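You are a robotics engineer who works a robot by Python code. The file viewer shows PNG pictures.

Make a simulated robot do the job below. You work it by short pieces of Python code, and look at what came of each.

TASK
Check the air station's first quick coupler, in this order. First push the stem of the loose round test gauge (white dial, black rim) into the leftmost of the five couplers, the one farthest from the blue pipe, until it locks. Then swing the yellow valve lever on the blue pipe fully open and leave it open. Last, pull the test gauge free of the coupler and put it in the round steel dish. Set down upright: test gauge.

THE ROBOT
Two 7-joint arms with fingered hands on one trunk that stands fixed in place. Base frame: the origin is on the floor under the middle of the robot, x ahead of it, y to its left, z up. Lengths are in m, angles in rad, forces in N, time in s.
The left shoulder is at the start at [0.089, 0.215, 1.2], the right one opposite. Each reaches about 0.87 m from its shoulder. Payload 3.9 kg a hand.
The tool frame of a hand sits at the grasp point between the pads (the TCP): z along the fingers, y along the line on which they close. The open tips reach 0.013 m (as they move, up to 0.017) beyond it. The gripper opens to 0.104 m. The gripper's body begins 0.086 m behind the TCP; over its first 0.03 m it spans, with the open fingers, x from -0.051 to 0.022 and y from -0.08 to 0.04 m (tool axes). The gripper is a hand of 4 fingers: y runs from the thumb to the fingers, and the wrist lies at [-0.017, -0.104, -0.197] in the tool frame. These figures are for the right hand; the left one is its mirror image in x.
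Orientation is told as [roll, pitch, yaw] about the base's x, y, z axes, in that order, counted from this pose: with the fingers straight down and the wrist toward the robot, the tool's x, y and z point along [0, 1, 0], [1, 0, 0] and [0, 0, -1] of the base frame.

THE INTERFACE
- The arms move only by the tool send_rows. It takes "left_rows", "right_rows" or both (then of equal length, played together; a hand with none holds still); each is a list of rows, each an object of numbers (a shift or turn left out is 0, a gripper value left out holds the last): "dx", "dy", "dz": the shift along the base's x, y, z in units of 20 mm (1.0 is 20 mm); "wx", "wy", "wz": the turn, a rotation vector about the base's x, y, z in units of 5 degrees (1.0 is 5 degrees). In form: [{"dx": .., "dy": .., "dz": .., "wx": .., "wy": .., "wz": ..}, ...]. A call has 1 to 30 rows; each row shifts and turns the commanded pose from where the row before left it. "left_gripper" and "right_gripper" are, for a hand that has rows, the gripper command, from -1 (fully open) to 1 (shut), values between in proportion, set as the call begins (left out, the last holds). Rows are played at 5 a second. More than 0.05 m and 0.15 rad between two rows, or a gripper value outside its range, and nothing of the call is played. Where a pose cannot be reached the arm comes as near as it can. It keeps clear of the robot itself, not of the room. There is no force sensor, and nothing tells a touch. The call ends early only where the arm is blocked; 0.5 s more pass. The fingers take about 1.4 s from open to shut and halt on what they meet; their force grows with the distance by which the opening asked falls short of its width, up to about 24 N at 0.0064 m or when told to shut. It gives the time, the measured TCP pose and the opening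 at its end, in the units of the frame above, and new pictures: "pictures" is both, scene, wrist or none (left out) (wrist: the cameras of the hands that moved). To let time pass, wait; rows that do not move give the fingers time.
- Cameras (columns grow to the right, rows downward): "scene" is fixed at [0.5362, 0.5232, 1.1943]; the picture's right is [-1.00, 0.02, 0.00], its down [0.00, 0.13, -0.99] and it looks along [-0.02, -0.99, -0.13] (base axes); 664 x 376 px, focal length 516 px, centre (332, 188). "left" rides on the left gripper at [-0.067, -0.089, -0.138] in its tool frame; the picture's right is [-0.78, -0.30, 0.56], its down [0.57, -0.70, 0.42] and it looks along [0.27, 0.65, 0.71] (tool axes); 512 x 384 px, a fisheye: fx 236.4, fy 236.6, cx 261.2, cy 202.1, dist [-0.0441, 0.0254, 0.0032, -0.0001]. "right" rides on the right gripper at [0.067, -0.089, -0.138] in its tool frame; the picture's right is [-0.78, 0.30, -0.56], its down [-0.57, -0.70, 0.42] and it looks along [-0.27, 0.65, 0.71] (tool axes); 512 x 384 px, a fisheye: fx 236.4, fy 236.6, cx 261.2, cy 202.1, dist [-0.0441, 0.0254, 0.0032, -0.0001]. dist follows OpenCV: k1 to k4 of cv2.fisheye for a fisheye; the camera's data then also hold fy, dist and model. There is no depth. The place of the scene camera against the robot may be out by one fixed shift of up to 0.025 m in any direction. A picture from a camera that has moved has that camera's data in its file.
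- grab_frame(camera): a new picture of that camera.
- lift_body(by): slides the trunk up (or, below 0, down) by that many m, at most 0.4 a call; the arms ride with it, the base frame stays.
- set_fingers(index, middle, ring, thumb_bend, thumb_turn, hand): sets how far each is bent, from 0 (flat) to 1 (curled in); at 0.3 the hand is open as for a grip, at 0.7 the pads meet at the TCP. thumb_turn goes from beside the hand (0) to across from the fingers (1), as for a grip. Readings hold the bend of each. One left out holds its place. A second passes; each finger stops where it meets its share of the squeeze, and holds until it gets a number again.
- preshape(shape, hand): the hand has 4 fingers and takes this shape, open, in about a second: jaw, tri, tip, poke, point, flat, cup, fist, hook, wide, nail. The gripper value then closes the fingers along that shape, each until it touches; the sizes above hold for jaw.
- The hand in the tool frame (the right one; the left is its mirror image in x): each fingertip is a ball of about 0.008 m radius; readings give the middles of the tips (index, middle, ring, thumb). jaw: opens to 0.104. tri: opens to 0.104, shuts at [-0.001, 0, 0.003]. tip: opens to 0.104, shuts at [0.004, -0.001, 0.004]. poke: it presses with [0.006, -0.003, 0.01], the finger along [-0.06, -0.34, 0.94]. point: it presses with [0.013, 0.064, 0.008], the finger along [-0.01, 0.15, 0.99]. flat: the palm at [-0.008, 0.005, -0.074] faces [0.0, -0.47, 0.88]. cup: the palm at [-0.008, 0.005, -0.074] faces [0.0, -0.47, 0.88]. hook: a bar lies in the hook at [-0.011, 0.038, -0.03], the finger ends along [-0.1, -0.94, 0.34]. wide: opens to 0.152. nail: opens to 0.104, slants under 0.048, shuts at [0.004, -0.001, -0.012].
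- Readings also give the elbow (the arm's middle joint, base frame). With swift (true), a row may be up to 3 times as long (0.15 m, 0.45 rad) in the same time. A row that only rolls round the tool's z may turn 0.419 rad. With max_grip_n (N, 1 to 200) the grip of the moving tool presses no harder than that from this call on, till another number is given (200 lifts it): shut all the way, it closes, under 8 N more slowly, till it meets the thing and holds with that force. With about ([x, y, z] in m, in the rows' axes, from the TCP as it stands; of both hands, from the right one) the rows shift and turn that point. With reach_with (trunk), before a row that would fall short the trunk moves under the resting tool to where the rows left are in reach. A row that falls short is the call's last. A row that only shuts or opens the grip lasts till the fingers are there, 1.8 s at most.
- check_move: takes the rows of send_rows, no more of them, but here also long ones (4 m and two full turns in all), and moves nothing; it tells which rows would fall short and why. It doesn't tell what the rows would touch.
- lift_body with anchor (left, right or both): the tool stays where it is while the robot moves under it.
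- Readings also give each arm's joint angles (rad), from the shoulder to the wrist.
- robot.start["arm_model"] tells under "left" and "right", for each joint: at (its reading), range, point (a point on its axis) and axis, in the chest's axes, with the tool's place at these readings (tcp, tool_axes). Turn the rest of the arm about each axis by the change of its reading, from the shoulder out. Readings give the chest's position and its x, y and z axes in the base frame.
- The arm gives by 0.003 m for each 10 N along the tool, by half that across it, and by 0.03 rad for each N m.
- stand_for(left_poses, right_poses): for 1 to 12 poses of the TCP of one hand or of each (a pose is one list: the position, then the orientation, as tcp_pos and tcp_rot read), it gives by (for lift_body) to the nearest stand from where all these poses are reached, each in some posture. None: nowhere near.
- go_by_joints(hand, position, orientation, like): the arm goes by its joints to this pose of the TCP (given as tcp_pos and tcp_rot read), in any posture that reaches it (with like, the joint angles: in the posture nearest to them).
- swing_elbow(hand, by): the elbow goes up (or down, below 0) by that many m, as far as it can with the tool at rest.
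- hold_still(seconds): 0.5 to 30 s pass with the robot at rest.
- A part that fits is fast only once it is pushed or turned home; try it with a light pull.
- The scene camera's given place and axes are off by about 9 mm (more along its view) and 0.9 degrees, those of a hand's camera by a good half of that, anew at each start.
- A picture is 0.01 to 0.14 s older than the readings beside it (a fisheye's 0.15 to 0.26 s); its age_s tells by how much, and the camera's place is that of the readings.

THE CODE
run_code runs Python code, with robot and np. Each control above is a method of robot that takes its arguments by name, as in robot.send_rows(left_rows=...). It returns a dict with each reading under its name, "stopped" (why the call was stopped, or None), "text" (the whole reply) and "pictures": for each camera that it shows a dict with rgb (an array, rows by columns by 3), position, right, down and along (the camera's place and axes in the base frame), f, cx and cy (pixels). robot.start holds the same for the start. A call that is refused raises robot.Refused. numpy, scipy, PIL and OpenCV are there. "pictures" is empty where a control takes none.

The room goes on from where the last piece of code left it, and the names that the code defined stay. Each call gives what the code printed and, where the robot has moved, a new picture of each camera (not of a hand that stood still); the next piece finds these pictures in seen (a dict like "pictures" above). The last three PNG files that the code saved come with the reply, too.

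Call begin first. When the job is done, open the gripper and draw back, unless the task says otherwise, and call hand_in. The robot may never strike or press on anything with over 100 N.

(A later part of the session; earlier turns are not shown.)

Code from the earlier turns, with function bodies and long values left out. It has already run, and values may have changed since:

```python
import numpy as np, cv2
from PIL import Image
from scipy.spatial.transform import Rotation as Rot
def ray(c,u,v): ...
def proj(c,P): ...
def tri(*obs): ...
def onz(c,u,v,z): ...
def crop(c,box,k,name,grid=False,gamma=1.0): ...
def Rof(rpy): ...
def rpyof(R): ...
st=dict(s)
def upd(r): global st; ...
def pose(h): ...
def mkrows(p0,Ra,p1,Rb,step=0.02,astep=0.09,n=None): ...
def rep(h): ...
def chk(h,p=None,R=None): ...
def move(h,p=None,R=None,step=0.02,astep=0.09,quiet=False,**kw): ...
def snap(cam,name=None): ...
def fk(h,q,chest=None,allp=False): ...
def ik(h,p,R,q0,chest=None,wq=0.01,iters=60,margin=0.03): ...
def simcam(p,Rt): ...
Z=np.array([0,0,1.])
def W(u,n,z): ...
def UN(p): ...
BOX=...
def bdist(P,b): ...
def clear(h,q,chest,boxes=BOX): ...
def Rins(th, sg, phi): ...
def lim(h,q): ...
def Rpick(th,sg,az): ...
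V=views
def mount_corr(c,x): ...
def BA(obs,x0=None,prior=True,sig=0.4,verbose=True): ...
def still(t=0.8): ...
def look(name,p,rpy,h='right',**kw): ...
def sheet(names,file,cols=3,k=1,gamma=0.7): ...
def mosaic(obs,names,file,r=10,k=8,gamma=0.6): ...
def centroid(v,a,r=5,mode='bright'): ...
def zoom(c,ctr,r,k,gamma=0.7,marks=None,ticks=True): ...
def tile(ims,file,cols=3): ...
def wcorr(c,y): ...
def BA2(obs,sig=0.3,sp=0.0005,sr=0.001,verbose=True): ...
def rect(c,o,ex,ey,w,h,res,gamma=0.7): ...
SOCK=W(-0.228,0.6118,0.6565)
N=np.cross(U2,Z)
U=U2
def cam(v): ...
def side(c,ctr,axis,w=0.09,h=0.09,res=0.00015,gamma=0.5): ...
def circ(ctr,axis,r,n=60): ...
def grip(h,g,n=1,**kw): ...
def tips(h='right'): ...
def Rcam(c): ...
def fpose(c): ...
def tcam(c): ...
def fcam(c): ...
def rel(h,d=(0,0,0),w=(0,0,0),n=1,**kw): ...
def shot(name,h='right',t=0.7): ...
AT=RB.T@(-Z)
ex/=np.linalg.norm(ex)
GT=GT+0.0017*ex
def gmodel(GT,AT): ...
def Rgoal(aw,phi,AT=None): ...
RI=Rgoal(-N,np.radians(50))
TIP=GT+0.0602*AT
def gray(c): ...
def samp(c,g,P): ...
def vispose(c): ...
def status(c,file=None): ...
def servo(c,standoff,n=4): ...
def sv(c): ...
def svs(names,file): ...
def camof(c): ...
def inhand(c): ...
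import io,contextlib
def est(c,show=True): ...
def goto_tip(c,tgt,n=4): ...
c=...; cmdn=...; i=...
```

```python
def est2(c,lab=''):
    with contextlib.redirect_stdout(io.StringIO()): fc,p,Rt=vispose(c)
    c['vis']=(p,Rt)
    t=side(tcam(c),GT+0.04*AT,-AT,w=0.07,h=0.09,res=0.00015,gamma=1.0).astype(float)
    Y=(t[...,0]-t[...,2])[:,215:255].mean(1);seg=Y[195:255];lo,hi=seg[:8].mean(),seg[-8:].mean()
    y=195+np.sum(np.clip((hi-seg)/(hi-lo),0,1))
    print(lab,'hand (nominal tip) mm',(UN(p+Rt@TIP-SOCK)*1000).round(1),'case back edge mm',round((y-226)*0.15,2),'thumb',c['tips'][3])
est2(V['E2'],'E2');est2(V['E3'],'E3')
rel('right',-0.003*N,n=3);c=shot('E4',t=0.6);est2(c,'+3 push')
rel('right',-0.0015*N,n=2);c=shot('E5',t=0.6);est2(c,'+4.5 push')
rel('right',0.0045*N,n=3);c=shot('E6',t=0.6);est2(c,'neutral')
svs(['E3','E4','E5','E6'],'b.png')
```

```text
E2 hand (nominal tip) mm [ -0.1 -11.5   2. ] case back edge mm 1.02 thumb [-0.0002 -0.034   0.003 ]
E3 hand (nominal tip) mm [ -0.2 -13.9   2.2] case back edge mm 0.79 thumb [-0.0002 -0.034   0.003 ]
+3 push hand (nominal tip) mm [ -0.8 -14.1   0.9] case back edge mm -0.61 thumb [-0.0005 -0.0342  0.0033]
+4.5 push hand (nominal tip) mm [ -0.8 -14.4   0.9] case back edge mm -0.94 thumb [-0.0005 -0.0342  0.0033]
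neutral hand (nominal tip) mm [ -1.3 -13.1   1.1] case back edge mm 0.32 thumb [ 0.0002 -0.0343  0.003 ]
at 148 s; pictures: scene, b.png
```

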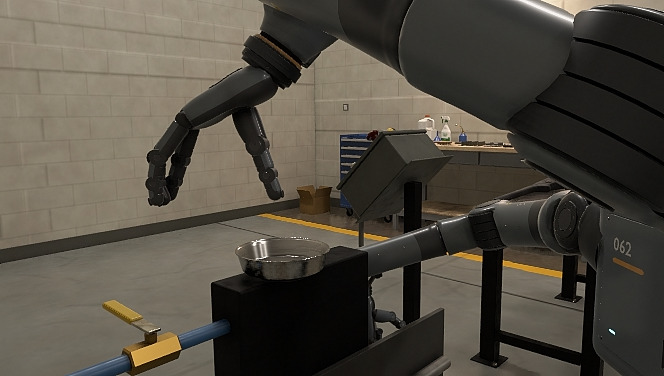

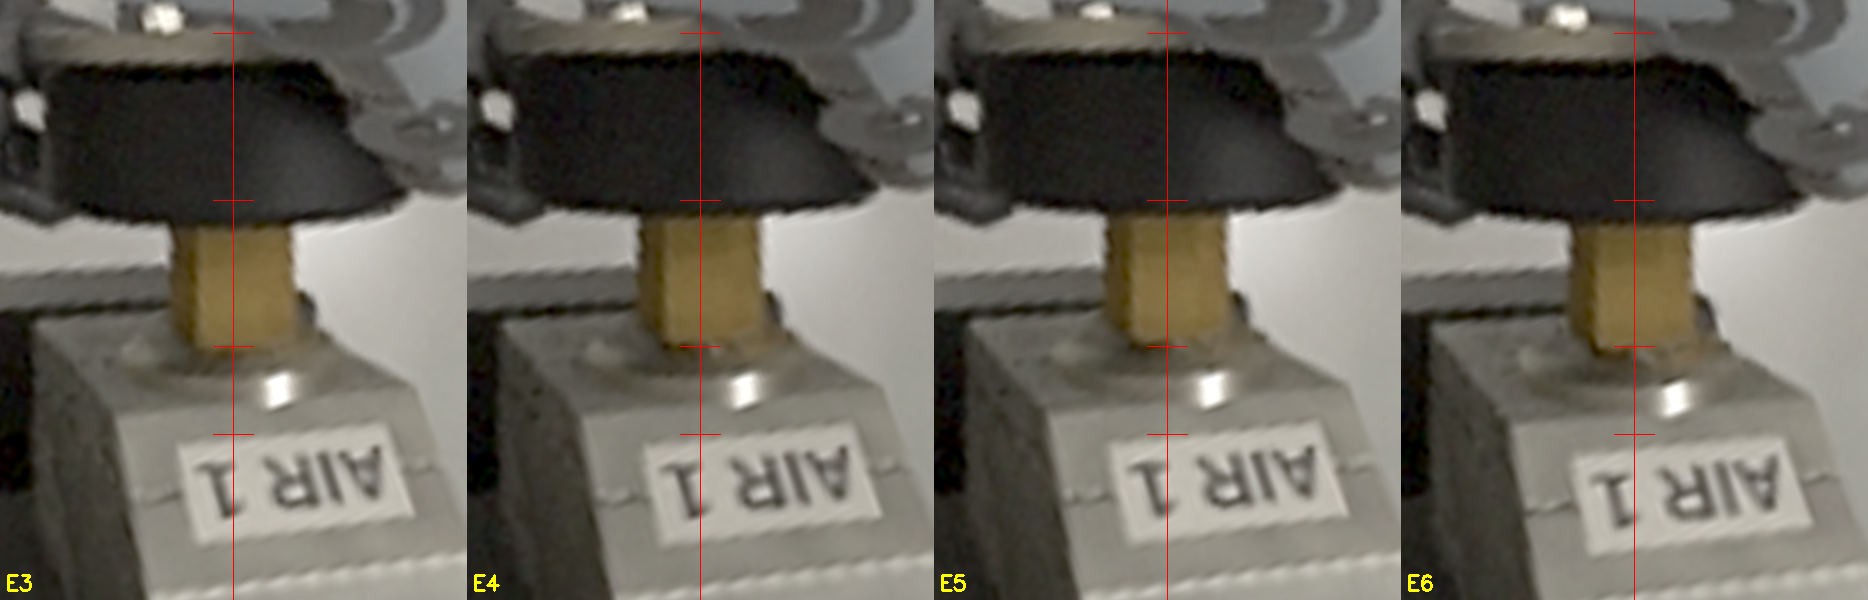

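```python
rel('right',0.0013*N,n=2);c=shot('E7',t=0.6);est2(c,'pull 1.3')
rel('right',0.0012*N,n=2);c=shot('E8',t=0.6);est2(c,'pull 2.5')
svs(['E5','E6','E7','E8'],'b.png')
```

```text
pull 1.3 hand (nominal tip) mm [ -1.4 -12.8   1.1] case back edge mm 0.63 thumb [ 0.0003 -0.0326  0.0033]
pull 2.5 hand (nominal tip) mm [ -1.2 -12.6   1.4] case back edge mm 0.95 thumb [-0.0003 -0.0325  0.0023]
at 151 s; pictures: scene, b.png
```

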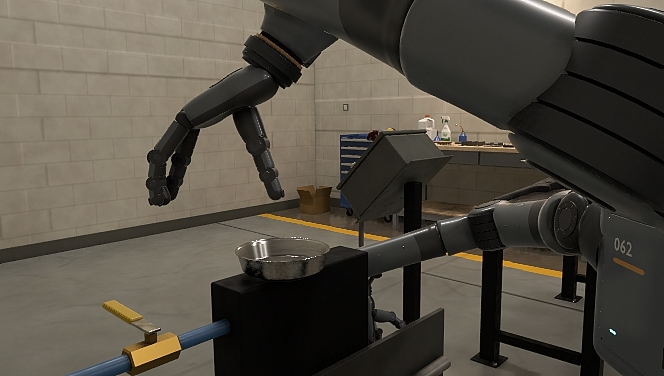

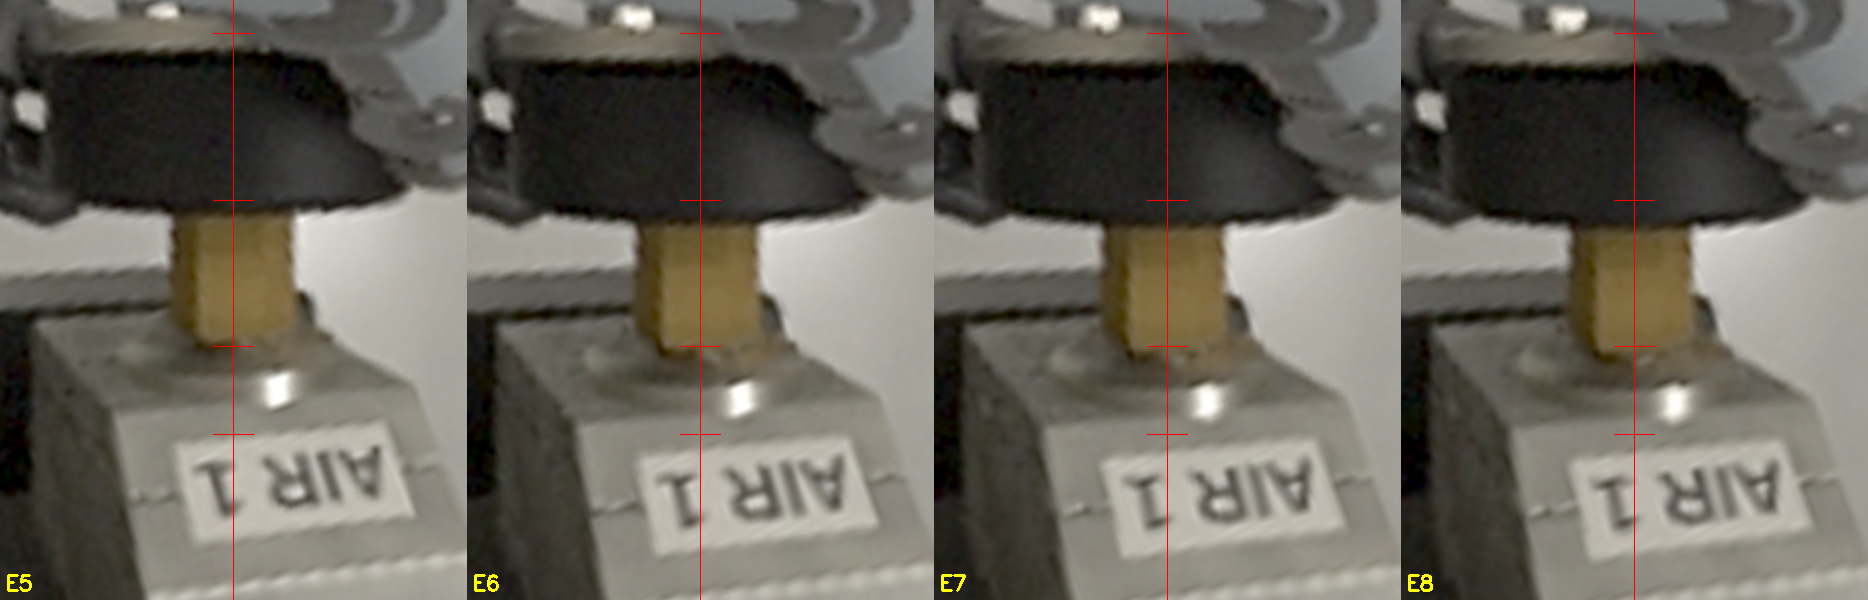

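```python
rel('right',-0.0015*N,n=2);c=shot('E9',t=0.6);est2(c,'neutral')
LOCKPOSE=c['vis']
grip('right',-0.7,4);c=shot('E10');est2(c,'open');tips()
OPENPOSE=c['vis']
svs(['E9','E10'],'b.png')
pz=OPENPOSE[1][:,2]
print(UN(pz))
rel('right',-0.035*pz+0.01*N,n=5)
r=chk('right',SOCK+W(-0.02,0.085,0.075),Rof([0.0,1.0,-0.55]))
```

```text
neutral hand (nominal tip) mm [ -1.1 -12.8   1.3] case back edge mm 0.48 thumb [-0.0003 -0.0325  0.0023]
open hand (nominal tip) mm [  0.1 -12.4   1.9] case back edge mm 0.67 thumb [ 0.0002 -0.0529  0.003 ]
tri w 0.0891 bend [0.36, 0.36, 0.95, 0.36, 0.98] tips [[0.0116, 0.0529, 0.0045], [-0.0109, 0.0519, 0.0043], [-0.0307, -0.0065, -0.0544], [0.0002, -0.0529, 0.003]]
[-0.6674 -0.4992 -0.5526]
every row is in reach
right fingertips at the last pose, as now bent (base frame): [[0.351, -0.669, 0.684], [0.339, -0.688, 0.684], [0.343, -0.713, 0.765], [0.297, -0.65, 0.773]]
at 157 s; pictures: scene, right, b.png
```

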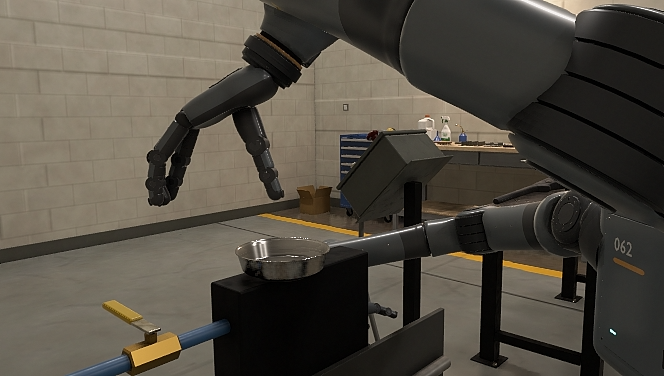

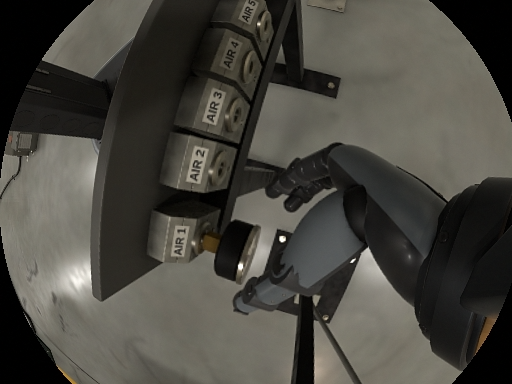

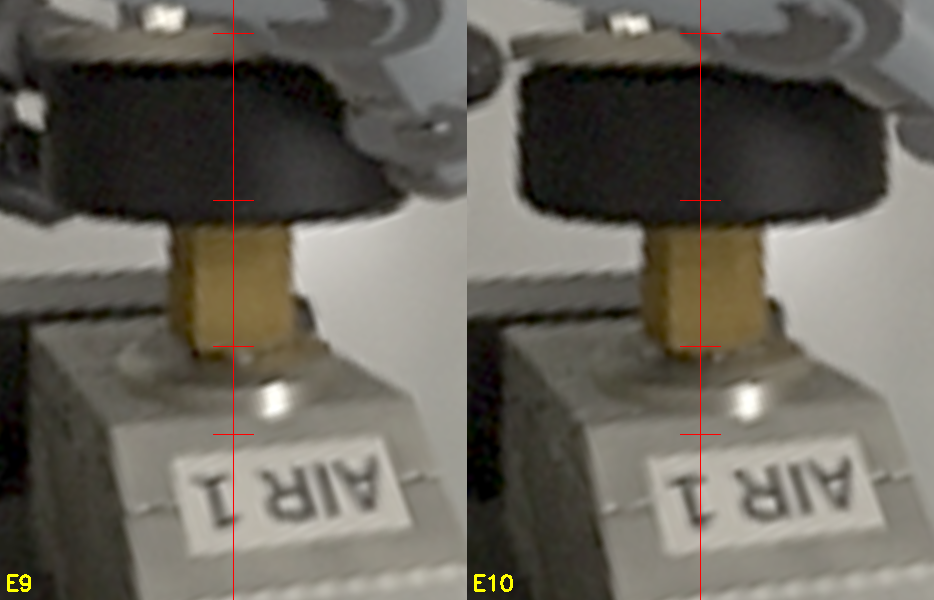

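```python
move('right',SOCK+W(0.0,0.09,0.085),None,quiet=True)
c=look('G0',SOCK+W(-0.02,0.09,0.075),[0.0,1.0,-0.55])
DIAL=SOCK+0.0467*N
def dial(c): return rect(fcam(c),DIAL,U,-Z,0.08,0.08,0.00016,0.8)
Image.fromarray(dial(c)).save('a.png')
c=shot('LA','left');rep('left')
crop(c,(300,110,440,250),7,'b.png',gamma=0.7)
L0=V['L0']
print('lever tip',tri((fcam(V['A10']),194,274.5),(cam('R0'),195,107),(cam('A8'),172.5,40)))
tile([zoom(V[v],ct,45,6,0.7) for v,ct in [('R0',(165,110)),('R1',(55,165)),('R2',(65,95)),('L0',(372,210))]],'c.png',2)
```

```text
right t 161.6 pos [0.3271, -0.6712, 0.732] rot [0.004, 0.999, -0.547] w 0.0891 stop None 
   q [0.424, 1.403, -0.499, 0.866, 1.548, -1.77, 0.042] elbow [0.1626, -0.4986, 0.9796]
left t 162.3 pos [0.6044, -0.0461, 1.1052] rot [0.001, -0.001, -0.001] w 0.1036 stop None 
   q [1.984, 0.66, -1.173, 1.098, -1.738, 1.576, -2.279] elbow [0.3398, 0.2518, 1.1851]
lever tip (array([ 0.8058, -0.2279,  0.9166]), [0.002, 0.002, 0.0034])
at 162 s; pictures: scene, right, a.png, b.png, c.png
```

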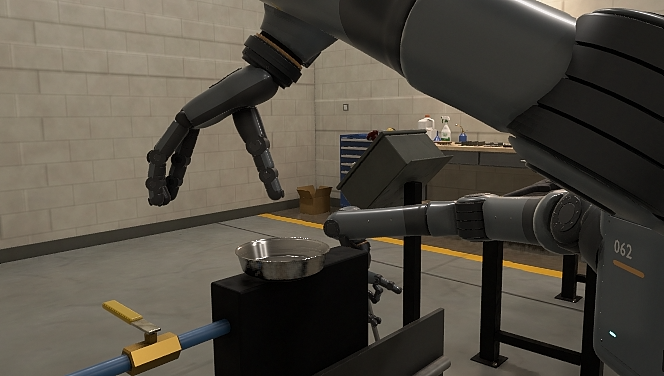

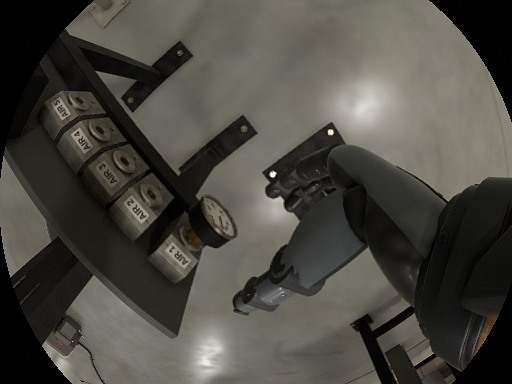

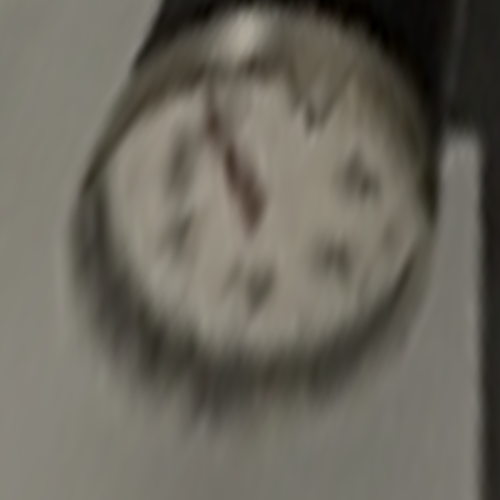

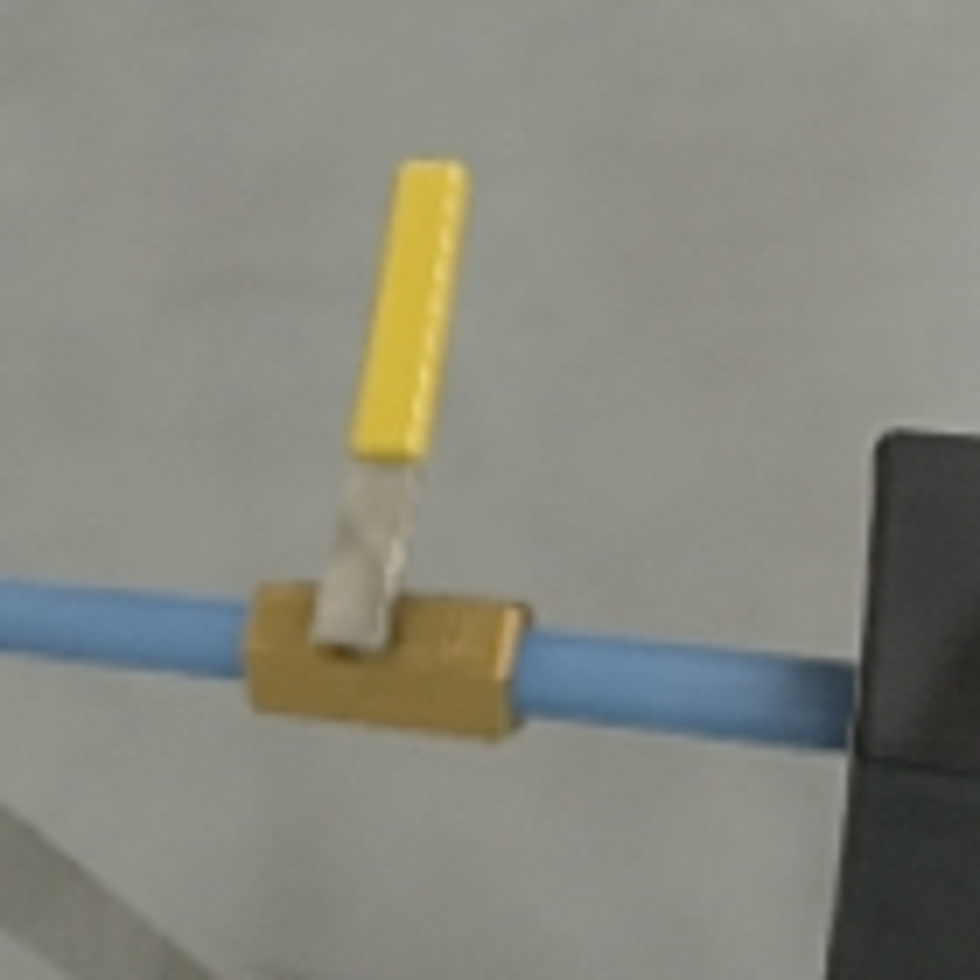

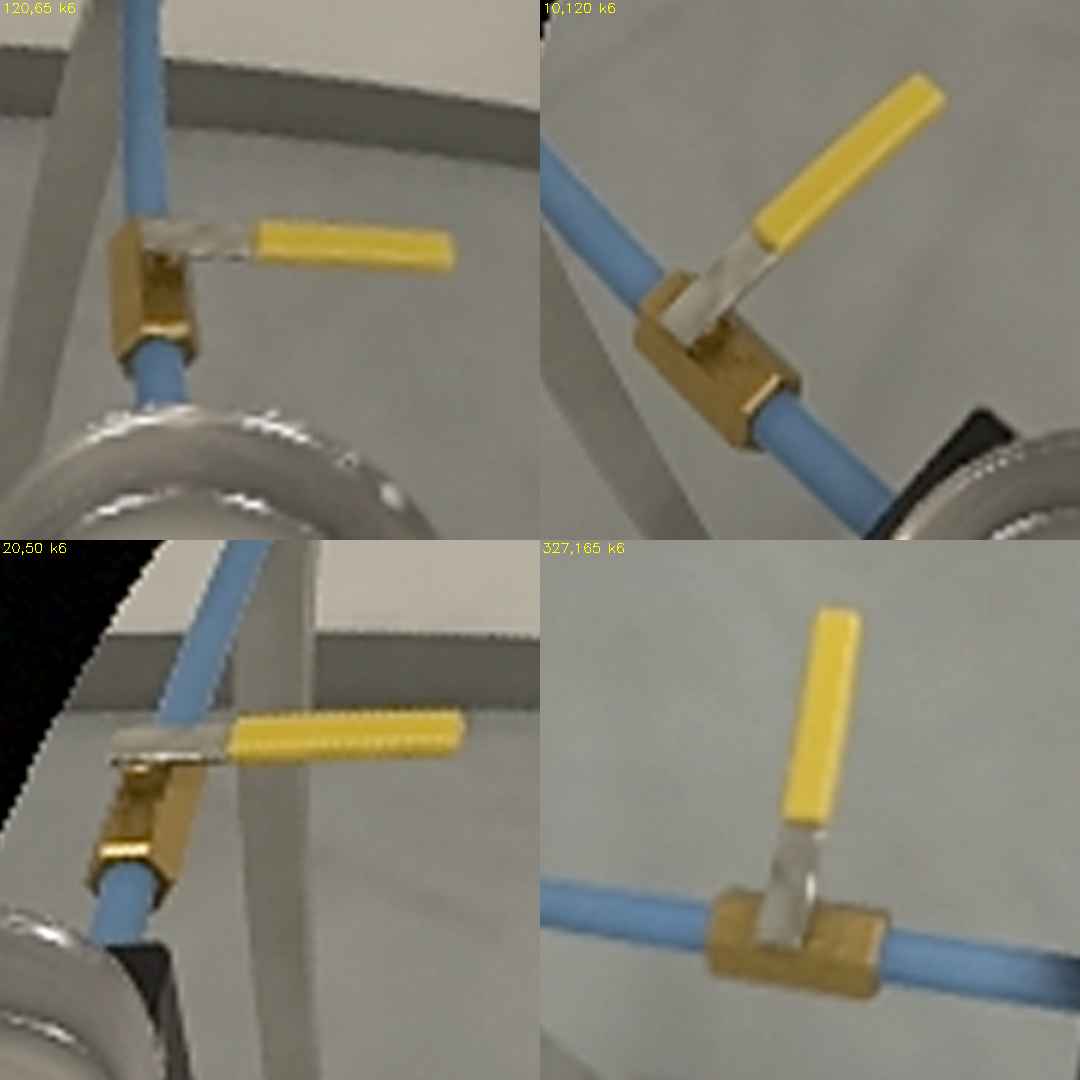

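```python
LA=V['LA']
F={'tip':[(195.3,106),(75,134.2),(97.2,80.8),(376.3,176.5),(360.6,132.4)],'ys':[(162.8,104.7),(47.5,159.3),(58.8,82.5),(371.2,211.7),(354.4,174)],'tail':[(143.8,104.2),(32.5,175.5),(38.7,84.2),(367,232.5),(349.2,201.4)]}
for k,a in F.items():
    cs=[cam('R0'),cam('R1'),cam('R2'),L0,LA]
    p,e=tri(*[(c,*x) for c,x in zip(cs,a)]);p2,e2=tri(*[(c,*x) for c,x in zip(cs[:3],a[:3])]);print(k,UN(p),e,UN(p2),e2)
print('block end',UN(onz(LA,424.5,171.3,0.935)),UN(onz(cam('R1'),83.7,187.8,0.935)))
print('elbow',UN(tri((cam('R0'),144,63),(L0,287,218))[0]))
r=upd(robot.preshape(shape='poke',hand='left'));tips('left')
grip('left',1.0,5);tips('left')
c=shot('LB','left')
```

```text
tip [0.4137 0.729  0.917 ] [0.002, 0.0015, 0.0022, 0.0024, 0.0026] [0.4148 0.7303 0.9176] [0.0012, 0.001, 0.0005]
ys [0.4124 0.6408 0.9136] [0.0013, 0.0033, 0.0016, 0.0034, 0.0028] [0.4137 0.6425 0.9141] [0.0007, 0.0012, 0.0006]
tail [0.4127 0.5929 0.91  ] [0.0017, 0.0036, 0.0023, 0.0036, 0.0039] [0.414  0.595  0.9108] [0.001, 0.0012, 0.0003]
block end [0.2906 0.6374 0.935 ] [0.2915 0.6438 0.935 ]
elbow [0.6551 0.6079 0.8718]
poke w 0.0 bend [0.72, 0.9, 0.93, 1.0, 0.85] tips [[-0.0059, -0.0027, 0.0022], [0.0114, -0.0031, -0.0404], [0.0304, -0.0066, -0.0512], [-0.0173, 0.0011, -0.0348]]
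poke w 0.0 bend [0.74, 0.93, 0.95, 1.0, 0.85] tips [[-0.0065, -0.0091, -0.001], [0.0112, -0.0026, -0.0453], [0.0298, -0.0076, -0.0537], [-0.0168, -0.0017, -0.0347]]
at 166 s; pictures: scene, left
```

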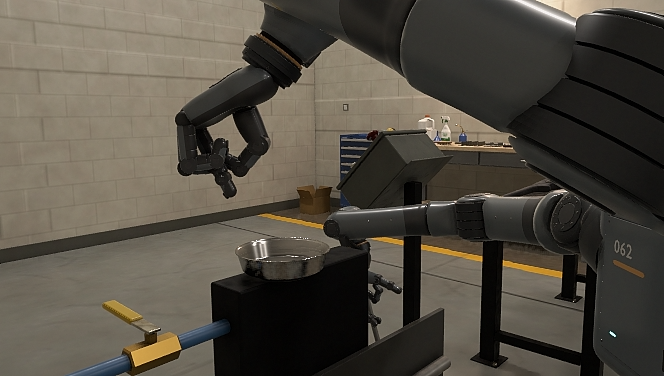

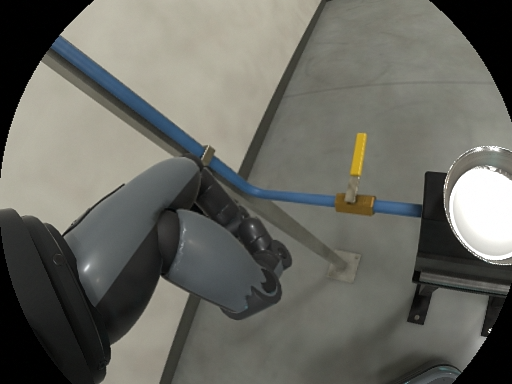

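```python
r=upd(robot.set_fingers(index=0.62,middle=1.0,ring=1.0,thumb_bend=0.25,thumb_turn=0.0,hand='left'));tips('left')
c=shot('LB','left');S1=snap('scene','S1');crop(S1,(120,40,340,230),4,'a.png',gamma=0.6)
PIV=W(0.414,0.608,0.912)
IT=np.array(st['left_fingertips'][0])
RL=Rof([0,-np.radians(28),np.radians(-25)])
def arc(a,r=0.09,off=0.018,z=0.907):
    e=np.cos(a)*N+np.sin(a)*U;t=-np.sin(a)*N+np.cos(a)*U
    P=PIV+r*e-off*t;P[2]=z;return P
q=np.array(st['left_joint angles'])
for a in (0,30,60,90):
    p=arc(np.radians(a))-RL@IT;q,e=ik('left',p,RL,q);A=fk('left',q,None,True);print(a,p,q.round(2),round(e,4),clear('left',q,st['chest position']),UN(A[2][5]),UN(p+RL@np.array(st['left_fingertips'][3])))
r=chk('left',arc(0,off=0.035,z=0.99)-RL@IT,RL)
```

```text
fingers w 0.0493 bend [0.69, 1.0, 1.0, 0.48, 0.55] tips [[-0.0075, 0.0097, 0.0023], [0.0106, -0.0065, -0.0558], [0.0304, -0.009, -0.0612], [-0.0567, -0.0268, -0.0163]]
0 [ 0.7602 -0.2016  0.902 ] [ 1.66  0.19 -1.29  0.65 -2.13  0.57 -2.46] 0.0 (0.02, (3, 'dish')) [0.3492 0.4999 1.0264] [0.2955 0.655  0.9106]
30 [ 0.7917 -0.166   0.902 ] [ 1.61  0.19 -1.23  0.53 -1.99  0.5  -2.7 ] 0.0 (0.04, (3, 'block')) [0.3966 0.4968 1.0264] [0.3429 0.6519 0.9106]
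60 [ 0.8011 -0.1195  0.902 ] [ 1.57  0.33 -1.23  0.66 -1.97  0.5  -2.74] 0.0 (0.078, (3, 'block')) [0.4361 0.4705 1.0264] [0.3824 0.6256 0.9106]
90 [ 0.786  -0.0744  0.902 ] [ 1.54  0.54 -1.27  0.93 -2.02  0.52 -2.61] 0.0 (0.116, (3, 'block')) [0.4572 0.4279 1.0264] [0.4035 0.583  0.9106]
every row is in reach
left fingertips at the last pose, as now bent (base frame): [[0.761, -0.228, 0.989], [0.723, -0.189, 1.031], [0.728, -0.17, 1.034], [0.659, -0.268, 0.994]]
at 168 s; pictures: scene, left, a.png
```

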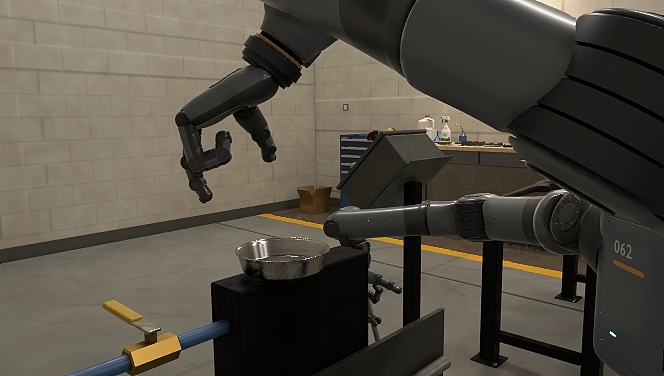

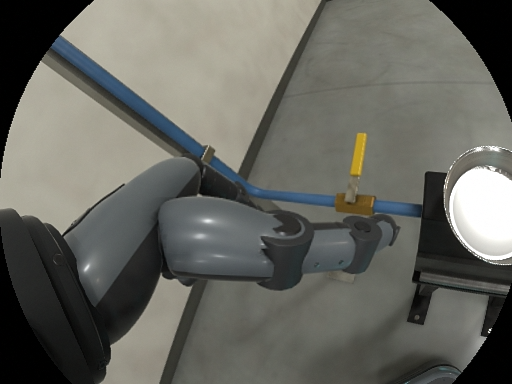

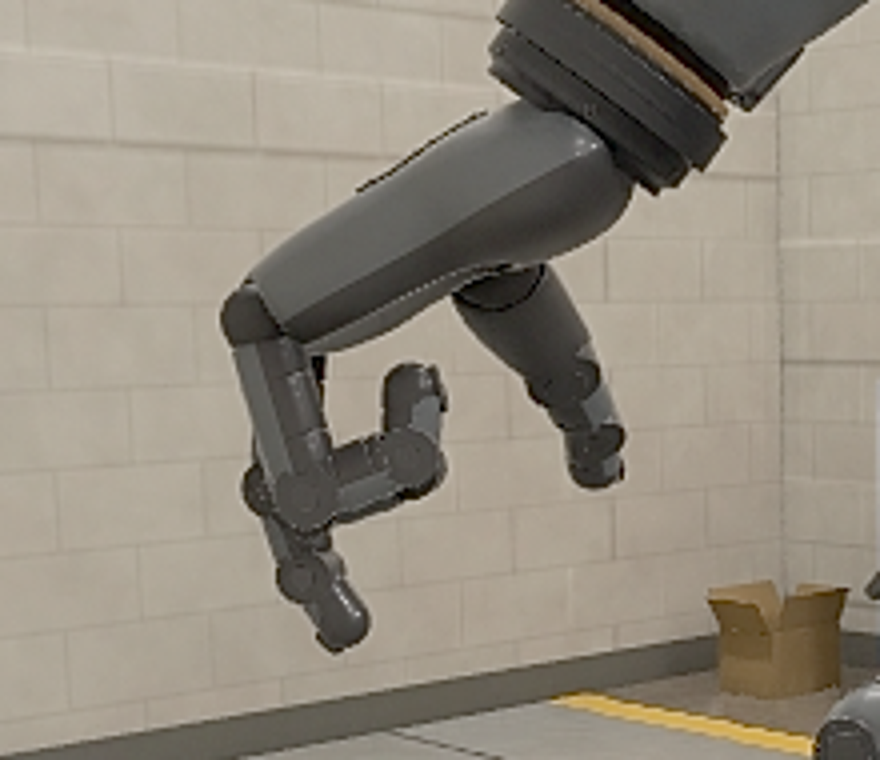

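```python
still(1.0);tips('left')
IT=np.array(st['left_fingertips'][0]);TH=np.array(st['left_fingertips'][3])
BOX['block']=([-0.006,0.573,0.62],[0.292,0.645,0.936]);BOX['dish']=([0.118,0.515,0.93],[0.27,0.667,0.977]);BOX['vpipe']=([0.63,0.56,0.85],[0.69,0.63,2.5])
for rpy in ([0,-28,-25],[0,-22,-25],[-15,-25,-25],[-20,-20,-30],[-15,-25,-10],[-25,-20,-10],[0,-25,-50]):
    RL=Rof(np.radians(rpy));q=np.array(st['left_joint angles']);print(rpy)
    for a,off in ((0,0.03),(45,0.018),(90,0.018)):
        p=arc(np.radians(a),r=0.085,off=off)-RL@IT;q,e=ik('left',p,RL,q);th=UN(p+RL@TH)
        print('  ',a,q.round(2),round(e,4),clear('left',q,st['chest position']),'thumb',th.round(3),min(bdist(th,b) for b in BOX.values()).round(3))
```

```text
fingers w 0.1231 bend [0.62, 1.0, 1.0, 0.28, 0.05] tips [[-0.0076, 0.0179, 0.0038], [0.0106, -0.0065, -0.0558], [0.0304, -0.009, -0.0612], [-0.107, -0.0369, -0.0754]]
[0, -28, -25]
   0 [ 1.67  0.21 -1.31  0.73 -2.17  0.6  -2.37] 0.0 (-0.019, (3, 'dish')) thumb [0.261 0.647 0.951] 0.0
   45 [ 1.6   0.28 -1.25  0.62 -1.98  0.5  -2.69] 0.0 (0.053, (3, 'block')) thumb [0.339 0.635 0.951] 0.049
   90 [ 1.55  0.54 -1.31  0.94 -2.02  0.52 -2.57] 0.0 (0.094, (3, 'dish')) thumb [0.376 0.58  0.951] 0.086
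[0, -22, -25]
   0 [ 1.68  0.14 -1.25  0.57 -2.    0.67 -2.61] 0.0 (-0.003, (3, 'dish')) thumb [0.263 0.652 0.96 ] 0.0
   45 [ 1.61  0.19 -1.15  0.44 -1.86  0.61 -2.92] 0.0 (0.061, (3, 'dish')) thumb [0.34 0.64 0.96] 0.054
   90 [ 1.54  0.48 -1.21  0.83 -1.9   0.64 -2.78] 0.0 (0.098, (3, 'dish')) thumb [0.378 0.585 0.96 ] 0.089
[-15, -25, -25]
   0 [ 1.52  0.22 -1.12  0.63 -1.77  0.49 -2.84] 0.0001 (0.02, (3, 'dish')) thumb [0.281 0.632 0.976] 0.011
   45 [ 1.45  0.32 -1.01  0.61 -1.76  0.5  -2.97] 0.035 (0.098, (2, 'vpipe')) thumb [0.358 0.62  0.976] 0.078
   90 [ 1.35  0.53 -0.99  0.84 -1.74  0.54 -2.97] 0.0385 (0.064, (2, 'vpipe')) thumb [0.396 0.565 0.976] 0.112
[-20, -20, -30]
   0 [ 1.56  0.29 -1.32  0.62 -1.36  0.5  -2.97] 0.0498 (0.057, (3, 'dish')) thumb [0.297 0.625 0.99 ] 0.03
   45 [ 1.51  0.44 -1.32  0.64 -1.36  0.49 -2.97] 0.1012 (0.065, (2, 'vpipe')) thumb [0.374 0.613 0.99 ] 0.098
   90 [ 1.44  0.66 -1.32  0.85 -1.33  0.5  -2.97] 0.1201 (0.052, (2, 'vpipe')) thumb [0.412 0.558 0.99 ] 0.132
[-15, -25, -10]
   0 [ 1.66  0.21 -1.3   0.74 -2.2   0.64 -2.08] 0.0 (-0.002, (3, 'dish')) thumb [0.269 0.661 0.976] 0.0
   45 [ 1.59  0.28 -1.25  0.63 -2.03  0.55 -2.38] 0.0 (0.06, (3, 'dish')) thumb [0.346 0.648 0.976] 0.068
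   90 [ 1.55  0.54 -1.29  0.95 -2.05  0.56 -2.27] 0.0 (0.097, (3, 'dish')) thumb [0.384 0.594 0.976] 0.1
[-25, -20, -10]
   0 [ 1.57  0.23 -1.18  0.68 -1.95  0.56 -2.34] 0.0 (0.024, (3, 'dish')) thumb [0.286 0.652 0.995] 0.024
   45 [ 1.5   0.25 -1.07  0.52 -1.73  0.53 -2.74] 0.0 (0.09, (3, 'dish')) thumb [0.363 0.64  0.995] 0.092
   90 [ 1.42  0.51 -1.11  0.85 -1.76  0.55 -2.63] 0.0 (0.082, (2, 'vpipe')) thumb [0.401 0.585 0.995] 0.124
[0, -25, -50]
   0 [ 1.69  0.45 -1.55  0.77 -1.46  0.32 -2.97] 0.1183 (0.082, (3, 'dish')) thumb [0.292 0.602 0.956] 0.02
   45 [ 1.65  0.58 -1.55  0.81 -1.5   0.29 -2.97] 0.1494 (0.056, (2, 'vpipe')) thumb [0.369 0.59  0.956] 0.08
   90 [ 1.62  0.81 -1.55  1.   -1.5   0.28 -2.97] 0.1659 (0.064, (2, 'vpipe')) thumb [0.407 0.535 0.956] 0.123
at 169 s; pictures: scene, left
```

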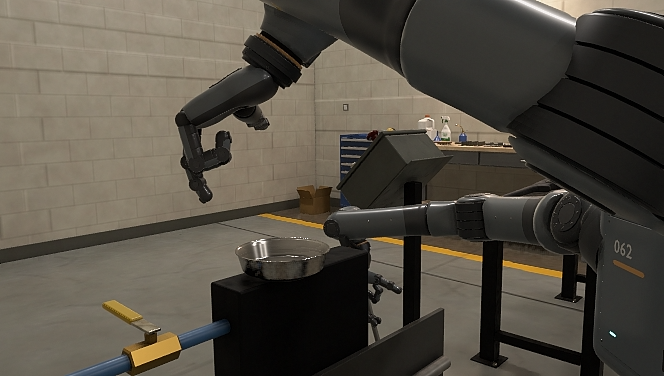

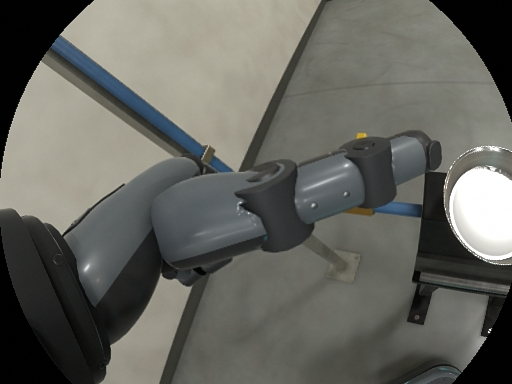

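```python
r=upd(robot.preshape(shape='jaw',hand='left'))
move('right',SOCK+W(0.0,0.085,0.12),None)
r=upd(robot.lift_body(by=0.15));rep('right');rep('left')
r=chk('left',[0.42,0.17,1.30],None)
r=chk('right',W(-0.14,0.68,1.10),Rof([0.1,0.2,-0.2]))
```

```text
right t 170.8 pos [0.3381, -0.65, 0.7754] rot [-0.001, 0.997, -0.55] w 0.0891 stop None 
   q [0.372, 1.501, -0.431, 1.033, 1.623, -1.829, 0.15] elbow [0.146, -0.5052, 1.0035]
right t 173.3 pos [0.339, -0.6522, 0.924] rot [0.003, 1.0, -0.549] w 0.0891 stop None 
   q [0.382, 1.501, -0.443, 1.026, 1.625, -1.829, 0.148] elbow [0.146, -0.5061, 1.1519]
left t 173.3 pos [0.6055, -0.0448, 1.2531] rot [0.001, -0.001, -0.001] w 0.0967 stop None 
   q [1.984, 0.661, -1.175, 1.101, -1.738, 1.576, -2.278] elbow [0.3401, 0.2494, 1.3378]
every row is in reach
left fingertips at the last pose, as now bent (base frame): [[0.478, 0.157, 1.299], [0.479, 0.18, 1.298], [0.479, 0.204, 1.301], [0.359, 0.169, 1.301]]
every row is in reach
right fingertips at the last pose, as now bent (base frame): [[0.43, -0.578, 1.088], [0.425, -0.6, 1.086], [0.375, -0.615, 1.153], [0.327, -0.569, 1.109]]
at 174 s; pictures: scene, right, left
```

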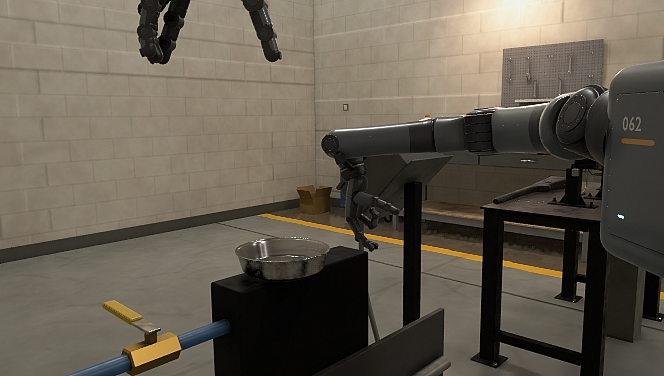

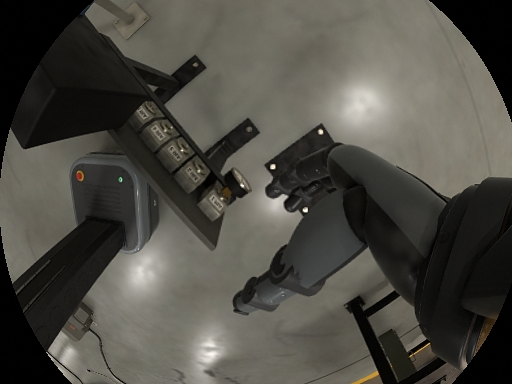

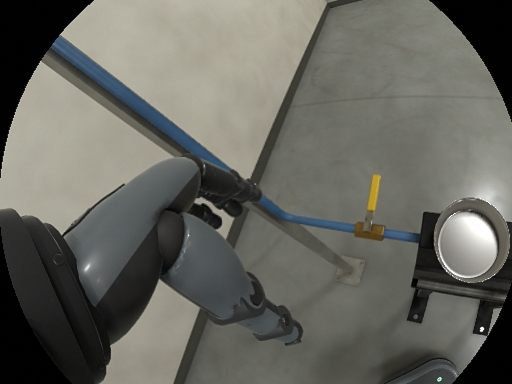

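```python
move('left',[0.42,0.17,1.30],None)
move('right',W(-0.16,0.70,1.06),Rof([0.0,0.5,-0.3]))
ITr=np.array([0.0076,0.0179,0.0038]);THr=np.array([0.107,-0.0369,-0.0754])
for cz in (1.17,1.25):
  for rpy in ([0,-5,5],[0,-10,5],[0,-10,-15],[0,-10,25]):
    RV=Rof(np.radians(rpy));q=np.array([0.6,1.2,-0.3,1.2,1.4,-1.2,0.]);print(cz,rpy)
    for a,off in ((0,0.03),(45,0.018),(90,0.018)):
        p=arc(np.radians(a),r=0.09,off=off)-RV@ITr;q,e=ik('right',p,RV,q,[0,0,cz]);th=UN(p+RV@THr)
        print('  ',a,q.round(2),round(e,4),clear('right',q,[0,0,cz]),'thumb',th.round(3),min(bdist(th,b) for b in BOX.values()).round(3))
```

```text
left t 179.1 pos [0.4183, 0.1672, 1.3005] rot [0.001, -0.001, -0.001] w 0.0967 stop None 
   q [1.854, 1.529, -0.888, 1.874, -1.398, 1.772, -2.307] elbow [0.2002, 0.4549, 1.3195]
right t 181.2 pos [0.3785, -0.6084, 1.0606] rot [-0.003, 0.507, -0.3] w 0.0891 stop None 
   q [0.113, 2.318, -0.515, 1.583, 2.344, -1.155, -0.014] elbow [0.084, -0.4474, 1.3572]
1.17 [0, -5, 5]
   0 [ 0.85  0.78 -0.74  1.39  0.73 -1.01  0.6 ] 0.0 (0.024, (2, 'dish')) thumb [0.4   0.582 0.981] 0.117
   45 [ 1.04  0.56 -0.83  1.07  0.7  -0.97  0.6 ] 0.0 (0.054, (1, 'dish')) thumb [0.481 0.569 0.981] 0.149
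   90 [ 1.06  0.47 -0.88  1.1   0.61 -1.03  0.73] 0.0 (0.056, (1, 'dish')) thumb [0.52  0.51  0.981] 0.12
1.17 [0, -10, 5]
   0 [ 0.78  0.79 -0.72  1.45  0.62 -0.94  0.65] 0.0 (0.014, (2, 'dish')) thumb [0.396 0.578 0.975] 0.111
   45 [ 0.97  0.58 -0.8   1.15  0.58 -0.91  0.66] 0.0 (0.04, (1, 'dish')) thumb [0.477 0.565 0.975] 0.153
   90 [ 0.99  0.48 -0.85  1.18  0.48 -0.97  0.79] 0.0 (0.042, (1, 'dish')) thumb [0.516 0.506 0.975] 0.126
1.17 [0, -10, -15]
   0 [ 0.82  0.72 -0.8   1.44  0.36 -1.16  1.08] 0.0001 (0.026, (2, 'dish')) thumb [0.436 0.589 0.975] 0.149
   45 [ 1.01  0.5  -0.88  1.1   0.35 -1.11  1.1 ] 0.0 (0.044, (1, 'dish')) thumb [0.517 0.576 0.975] 0.113
   90 [ 1.05  0.39 -0.93  1.09  0.3  -1.18  1.19] 0.0 (0.055, (1, 'dish')) thumb [0.556 0.517 0.975] 0.085
1.17 [0, -10, 25]
   0 [ 0.81  0.8  -0.64  1.34  1.05 -0.86  0.04] 0.0001 (0.014, (2, 'dish')) thumb [0.354 0.582 0.975] 0.074
   45 [ 1.01  0.59 -0.72  1.04  1.01 -0.82  0.04] 0.0 (0.049, (1, 'dish')) thumb [0.435 0.568 0.975] 0.148
   90 [ 1.    0.52 -0.78  1.13  0.85 -0.84  0.24] 0.0 (0.043, (1, 'dish')) thumb [0.474 0.51  0.975] 0.164
1.25 [0, -5, 5]
   0 [ 0.77  0.69 -0.77  1.26  0.63 -0.87  0.59] 0.0 (0.024, (2, 'dish')) thumb [0.4   0.582 0.981] 0.117
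   45 [ 0.98  0.45 -0.85  0.9   0.63 -0.81  0.58] 0.0 (0.076, (1, 'dish')) thumb [0.481 0.569 0.981] 0.149
   90 [ 0.99  0.36 -0.88  0.93  0.51 -0.87  0.73] 0.0 (0.077, (1, 'dish')) thumb [0.52  0.51  0.981] 0.12
1.25 [0, -10, 5]
   0 [ 0.7   0.69 -0.74  1.31  0.51 -0.79  0.65] 0.0 (0.014, (2, 'dish')) thumb [0.396 0.578 0.975] 0.111
   45 [ 0.9   0.47 -0.81  0.98  0.49 -0.75  0.65] 0.0 (0.061, (1, 'dish')) thumb [0.477 0.565 0.975] 0.153
   90 [ 0.91  0.37 -0.84  1.    0.36 -0.81  0.79] 0.0 (0.062, (1, 'dish')) thumb [0.516 0.506 0.975] 0.126
1.25 [0, -10, -15]
   0 [ 0.73  0.61 -0.8   1.28  0.22 -1.02  1.11] 0.0 (0.026, (2, 'dish')) thumb [0.436 0.589 0.975] 0.149
   45 [ 0.94  0.38 -0.88  0.91  0.23 -0.95  1.13] 0.0 (0.064, (1, 'dish')) thumb [0.517 0.576 0.975] 0.113
   90 [ 0.97  0.27 -0.92  0.89  0.16 -1.02  1.22] 0.0 (0.075, (1, 'dish')) thumb [0.556 0.517 0.975] 0.085
1.25 [0, -10, 25]
   0 [ 0.76  0.72 -0.68  1.21  1.02 -0.72 -0.03] 0.0 (0.014, (2, 'dish')) thumb [0.354 0.582 0.975] 0.074
   45 [ 0.97  0.49 -0.75  0.86  1.02 -0.67 -0.07] 0.0 (0.061, (1, 'dish')) thumb [0.435 0.568 0.975] 0.148
   90 [ 0.95  0.43 -0.81  0.96  0.83 -0.68  0.17] 0.0 (0.065, (1, 'dish')) thumb [0.474 0.51  0.975] 0.164
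at 181 s; pictures: scene, right, left
```

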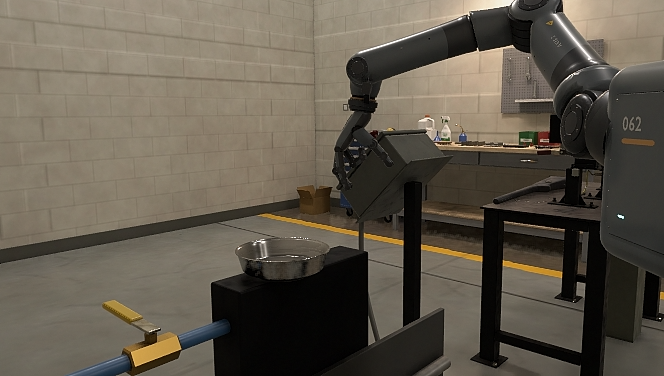

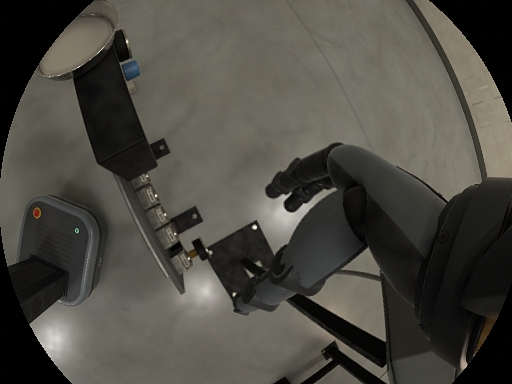

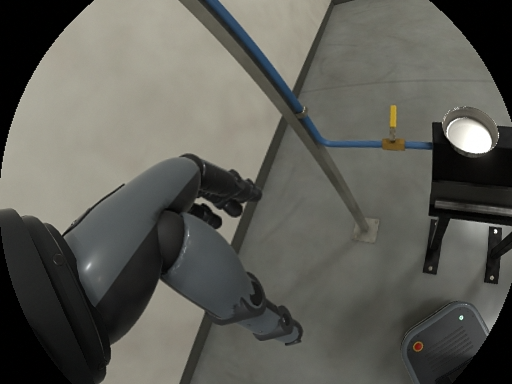

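```python
r=upd(robot.lift_body(by=0.06))
RV=Rof(np.radians([0,-2,-15]))
move('right',W(0.10,0.72,1.10),Rof([0,0.1,-0.26]))
c=look('V0',W(0.36,0.70,1.07),RV)
print(clear('right',st['right_joint angles'],st['chest position']))
ims=[]
for z in (0.917,):
    t=rect(fcam(c),W(0.414,0.66,z),U,-N,0.2,0.2,0.00025);cv2.line(t,(400,0),(400,800),(255,0,0),1)
    for n_ in (0.608,0.73):cv2.line(t,(380,int(400-(n_-0.66)/0.00025)),(420,int(400-(n_-0.66)/0.00025)),(255,0,0),1)
    ims.append(t)
tile(ims,'a.png',1)
r=upd(robot.set_fingers(index=0.62,middle=1.0,ring=1.0,thumb_bend=0.25,thumb_turn=0.0,hand='right'));still(2.5);tips()
```

```text
right t 187.9 pos [0.578, -0.44, 1.1033] rot [-0.001, 0.097, -0.26] w 0.0891 stop None 
   q [-0.527, 2.34, 0.311, 1.785, 1.838, -0.703, 0.744] elbow [0.1511, -0.4327, 1.4067]
right t 191.0 pos [0.6781, -0.3241, 1.0822] rot [-0.003, 0.016, -0.261] w 0.0891 stop None 
   q [-1.154, 2.56, 0.983, 1.553, 1.517, -0.777, 1.086] elbow [0.2445, -0.3997, 1.3644]
(0.172, (2, 'dish'))
fingers w 0.1267 bend [0.62, 0.97, 1.0, 0.35, 0.0] tips [[0.0087, 0.0179, 0.0041], [-0.0114, -0.0122, -0.0516], [-0.0297, -0.0092, -0.0628], [0.108, -0.0343, -0.0823]]
at 196 s; pictures: scene, right, left, a.png
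```

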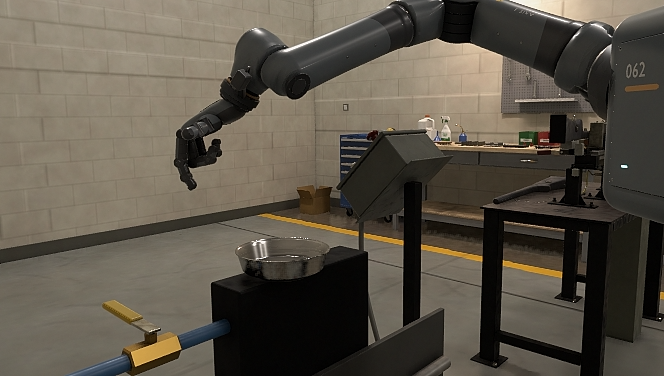

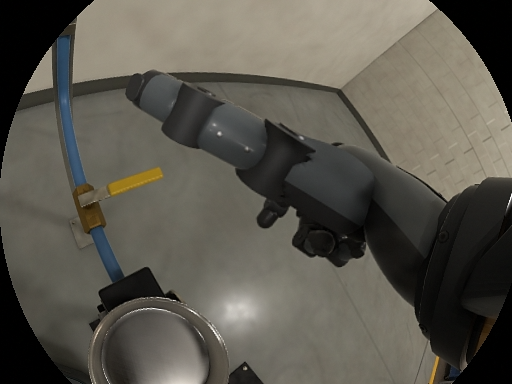

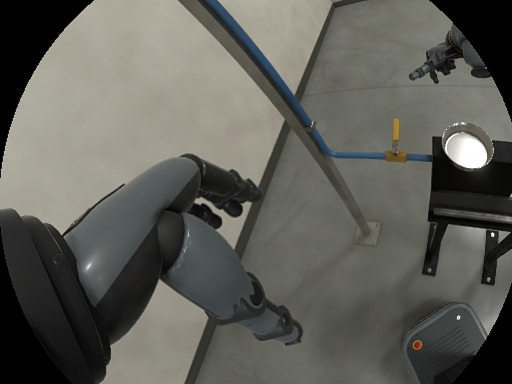

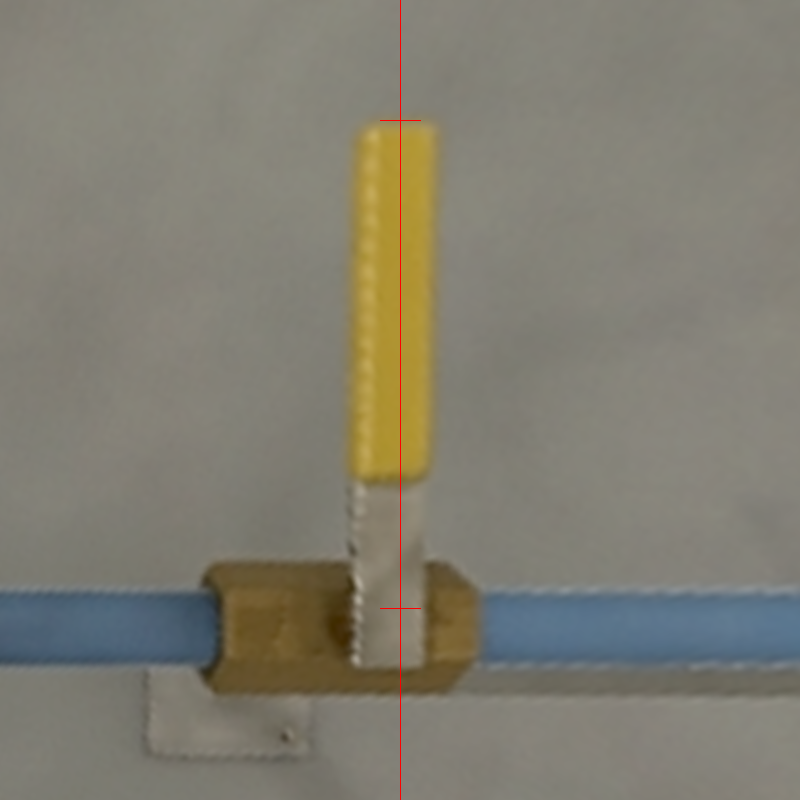

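```python
ITr=np.array(st['right_fingertips'][0])
ph=arc(0,off=0.035,z=1.10)-RV@ITr
qa=np.array(st['right_joint angles'])
for q0 in ([0.8,1.2,-0.8,1.4,0.8,-1.1,1.0],[0.7,1.5,-0.7,1.4,1.1,-1.1,0.9]):
    qg,e=ik('right',ph,RV,q0);print(qg,e,fk('right',qg,None,True)[2][3])
    q=qg
    for a,off in ((0,0.03),(45,0.018),(90,0.018)):
        q,e=ik('right',arc(np.radians(a),off=off)-RV@ITr,RV,q);print('   ',q.round(2),clear('right',q,st['chest position']))
for t in np.linspace(0,1,7):
    q=qa+(qg-qa)*t; a=fk('right',q,None,True); print(UN(a[0]),a[2][3],clear('right',q,st['chest position']))
```

```text
[ 1.1634  0.8805 -0.869   1.4452  0.8206 -1.3853  0.9863] 1.3849895529693905e-06 [ 0.3301 -0.3773  1.2019]
    [ 0.94  0.75 -1.02  1.29  0.59 -1.07  1.12] (0.037, (2, 'dish'))
    [ 1.12  0.47 -1.09  0.89  0.63 -1.    1.08] (0.087, (1, 'dish'))
    [ 1.14  0.36 -1.12  0.89  0.57 -1.07  1.19] (0.092, (1, 'dish'))
[ 1.174   0.8912 -0.8892  1.4482  0.8342 -1.3762  0.9952] 7.43403424110564e-05 [ 0.3296 -0.3788  1.2053]
    [ 0.95  0.76 -1.04  1.29  0.61 -1.06  1.13] (0.037, (2, 'dish'))
    [ 1.12  0.47 -1.11  0.9   0.64 -1.    1.09] (0.087, (1, 'dish'))
    [ 1.15  0.37 -1.14  0.9   0.59 -1.07  1.19] (0.092, (1, 'dish'))
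[0.2525 0.7077 1.0827] [ 0.2435 -0.3978  1.3651] (0.172, (2, 'dish'))
[0.0867 0.8219 1.2101] [ 0.1645 -0.4441  1.3854] (0.31, (2, 'dish'))
[-0.0596  0.8615  1.2286] [ 0.1064 -0.4848  1.3471] (0.291, (1, 'cbox'))
[-0.0985  0.8682  1.1539] [ 0.1005 -0.5085  1.2743] (0.222, (1, 'cbox'))
[-0.0022  0.8528  1.0707] [ 0.1534 -0.5024  1.2064] (0.224, (1, 'cbox'))
[0.179  0.7965 1.0505] [ 0.2431 -0.4587  1.1786] (0.169, (2, 'dish'))
[0.3624 0.6867 1.1035] [ 0.3296 -0.3788  1.2053] (0.199, (2, 'dish'))
at 196 s; pictures: none, as the robot has not moved
```

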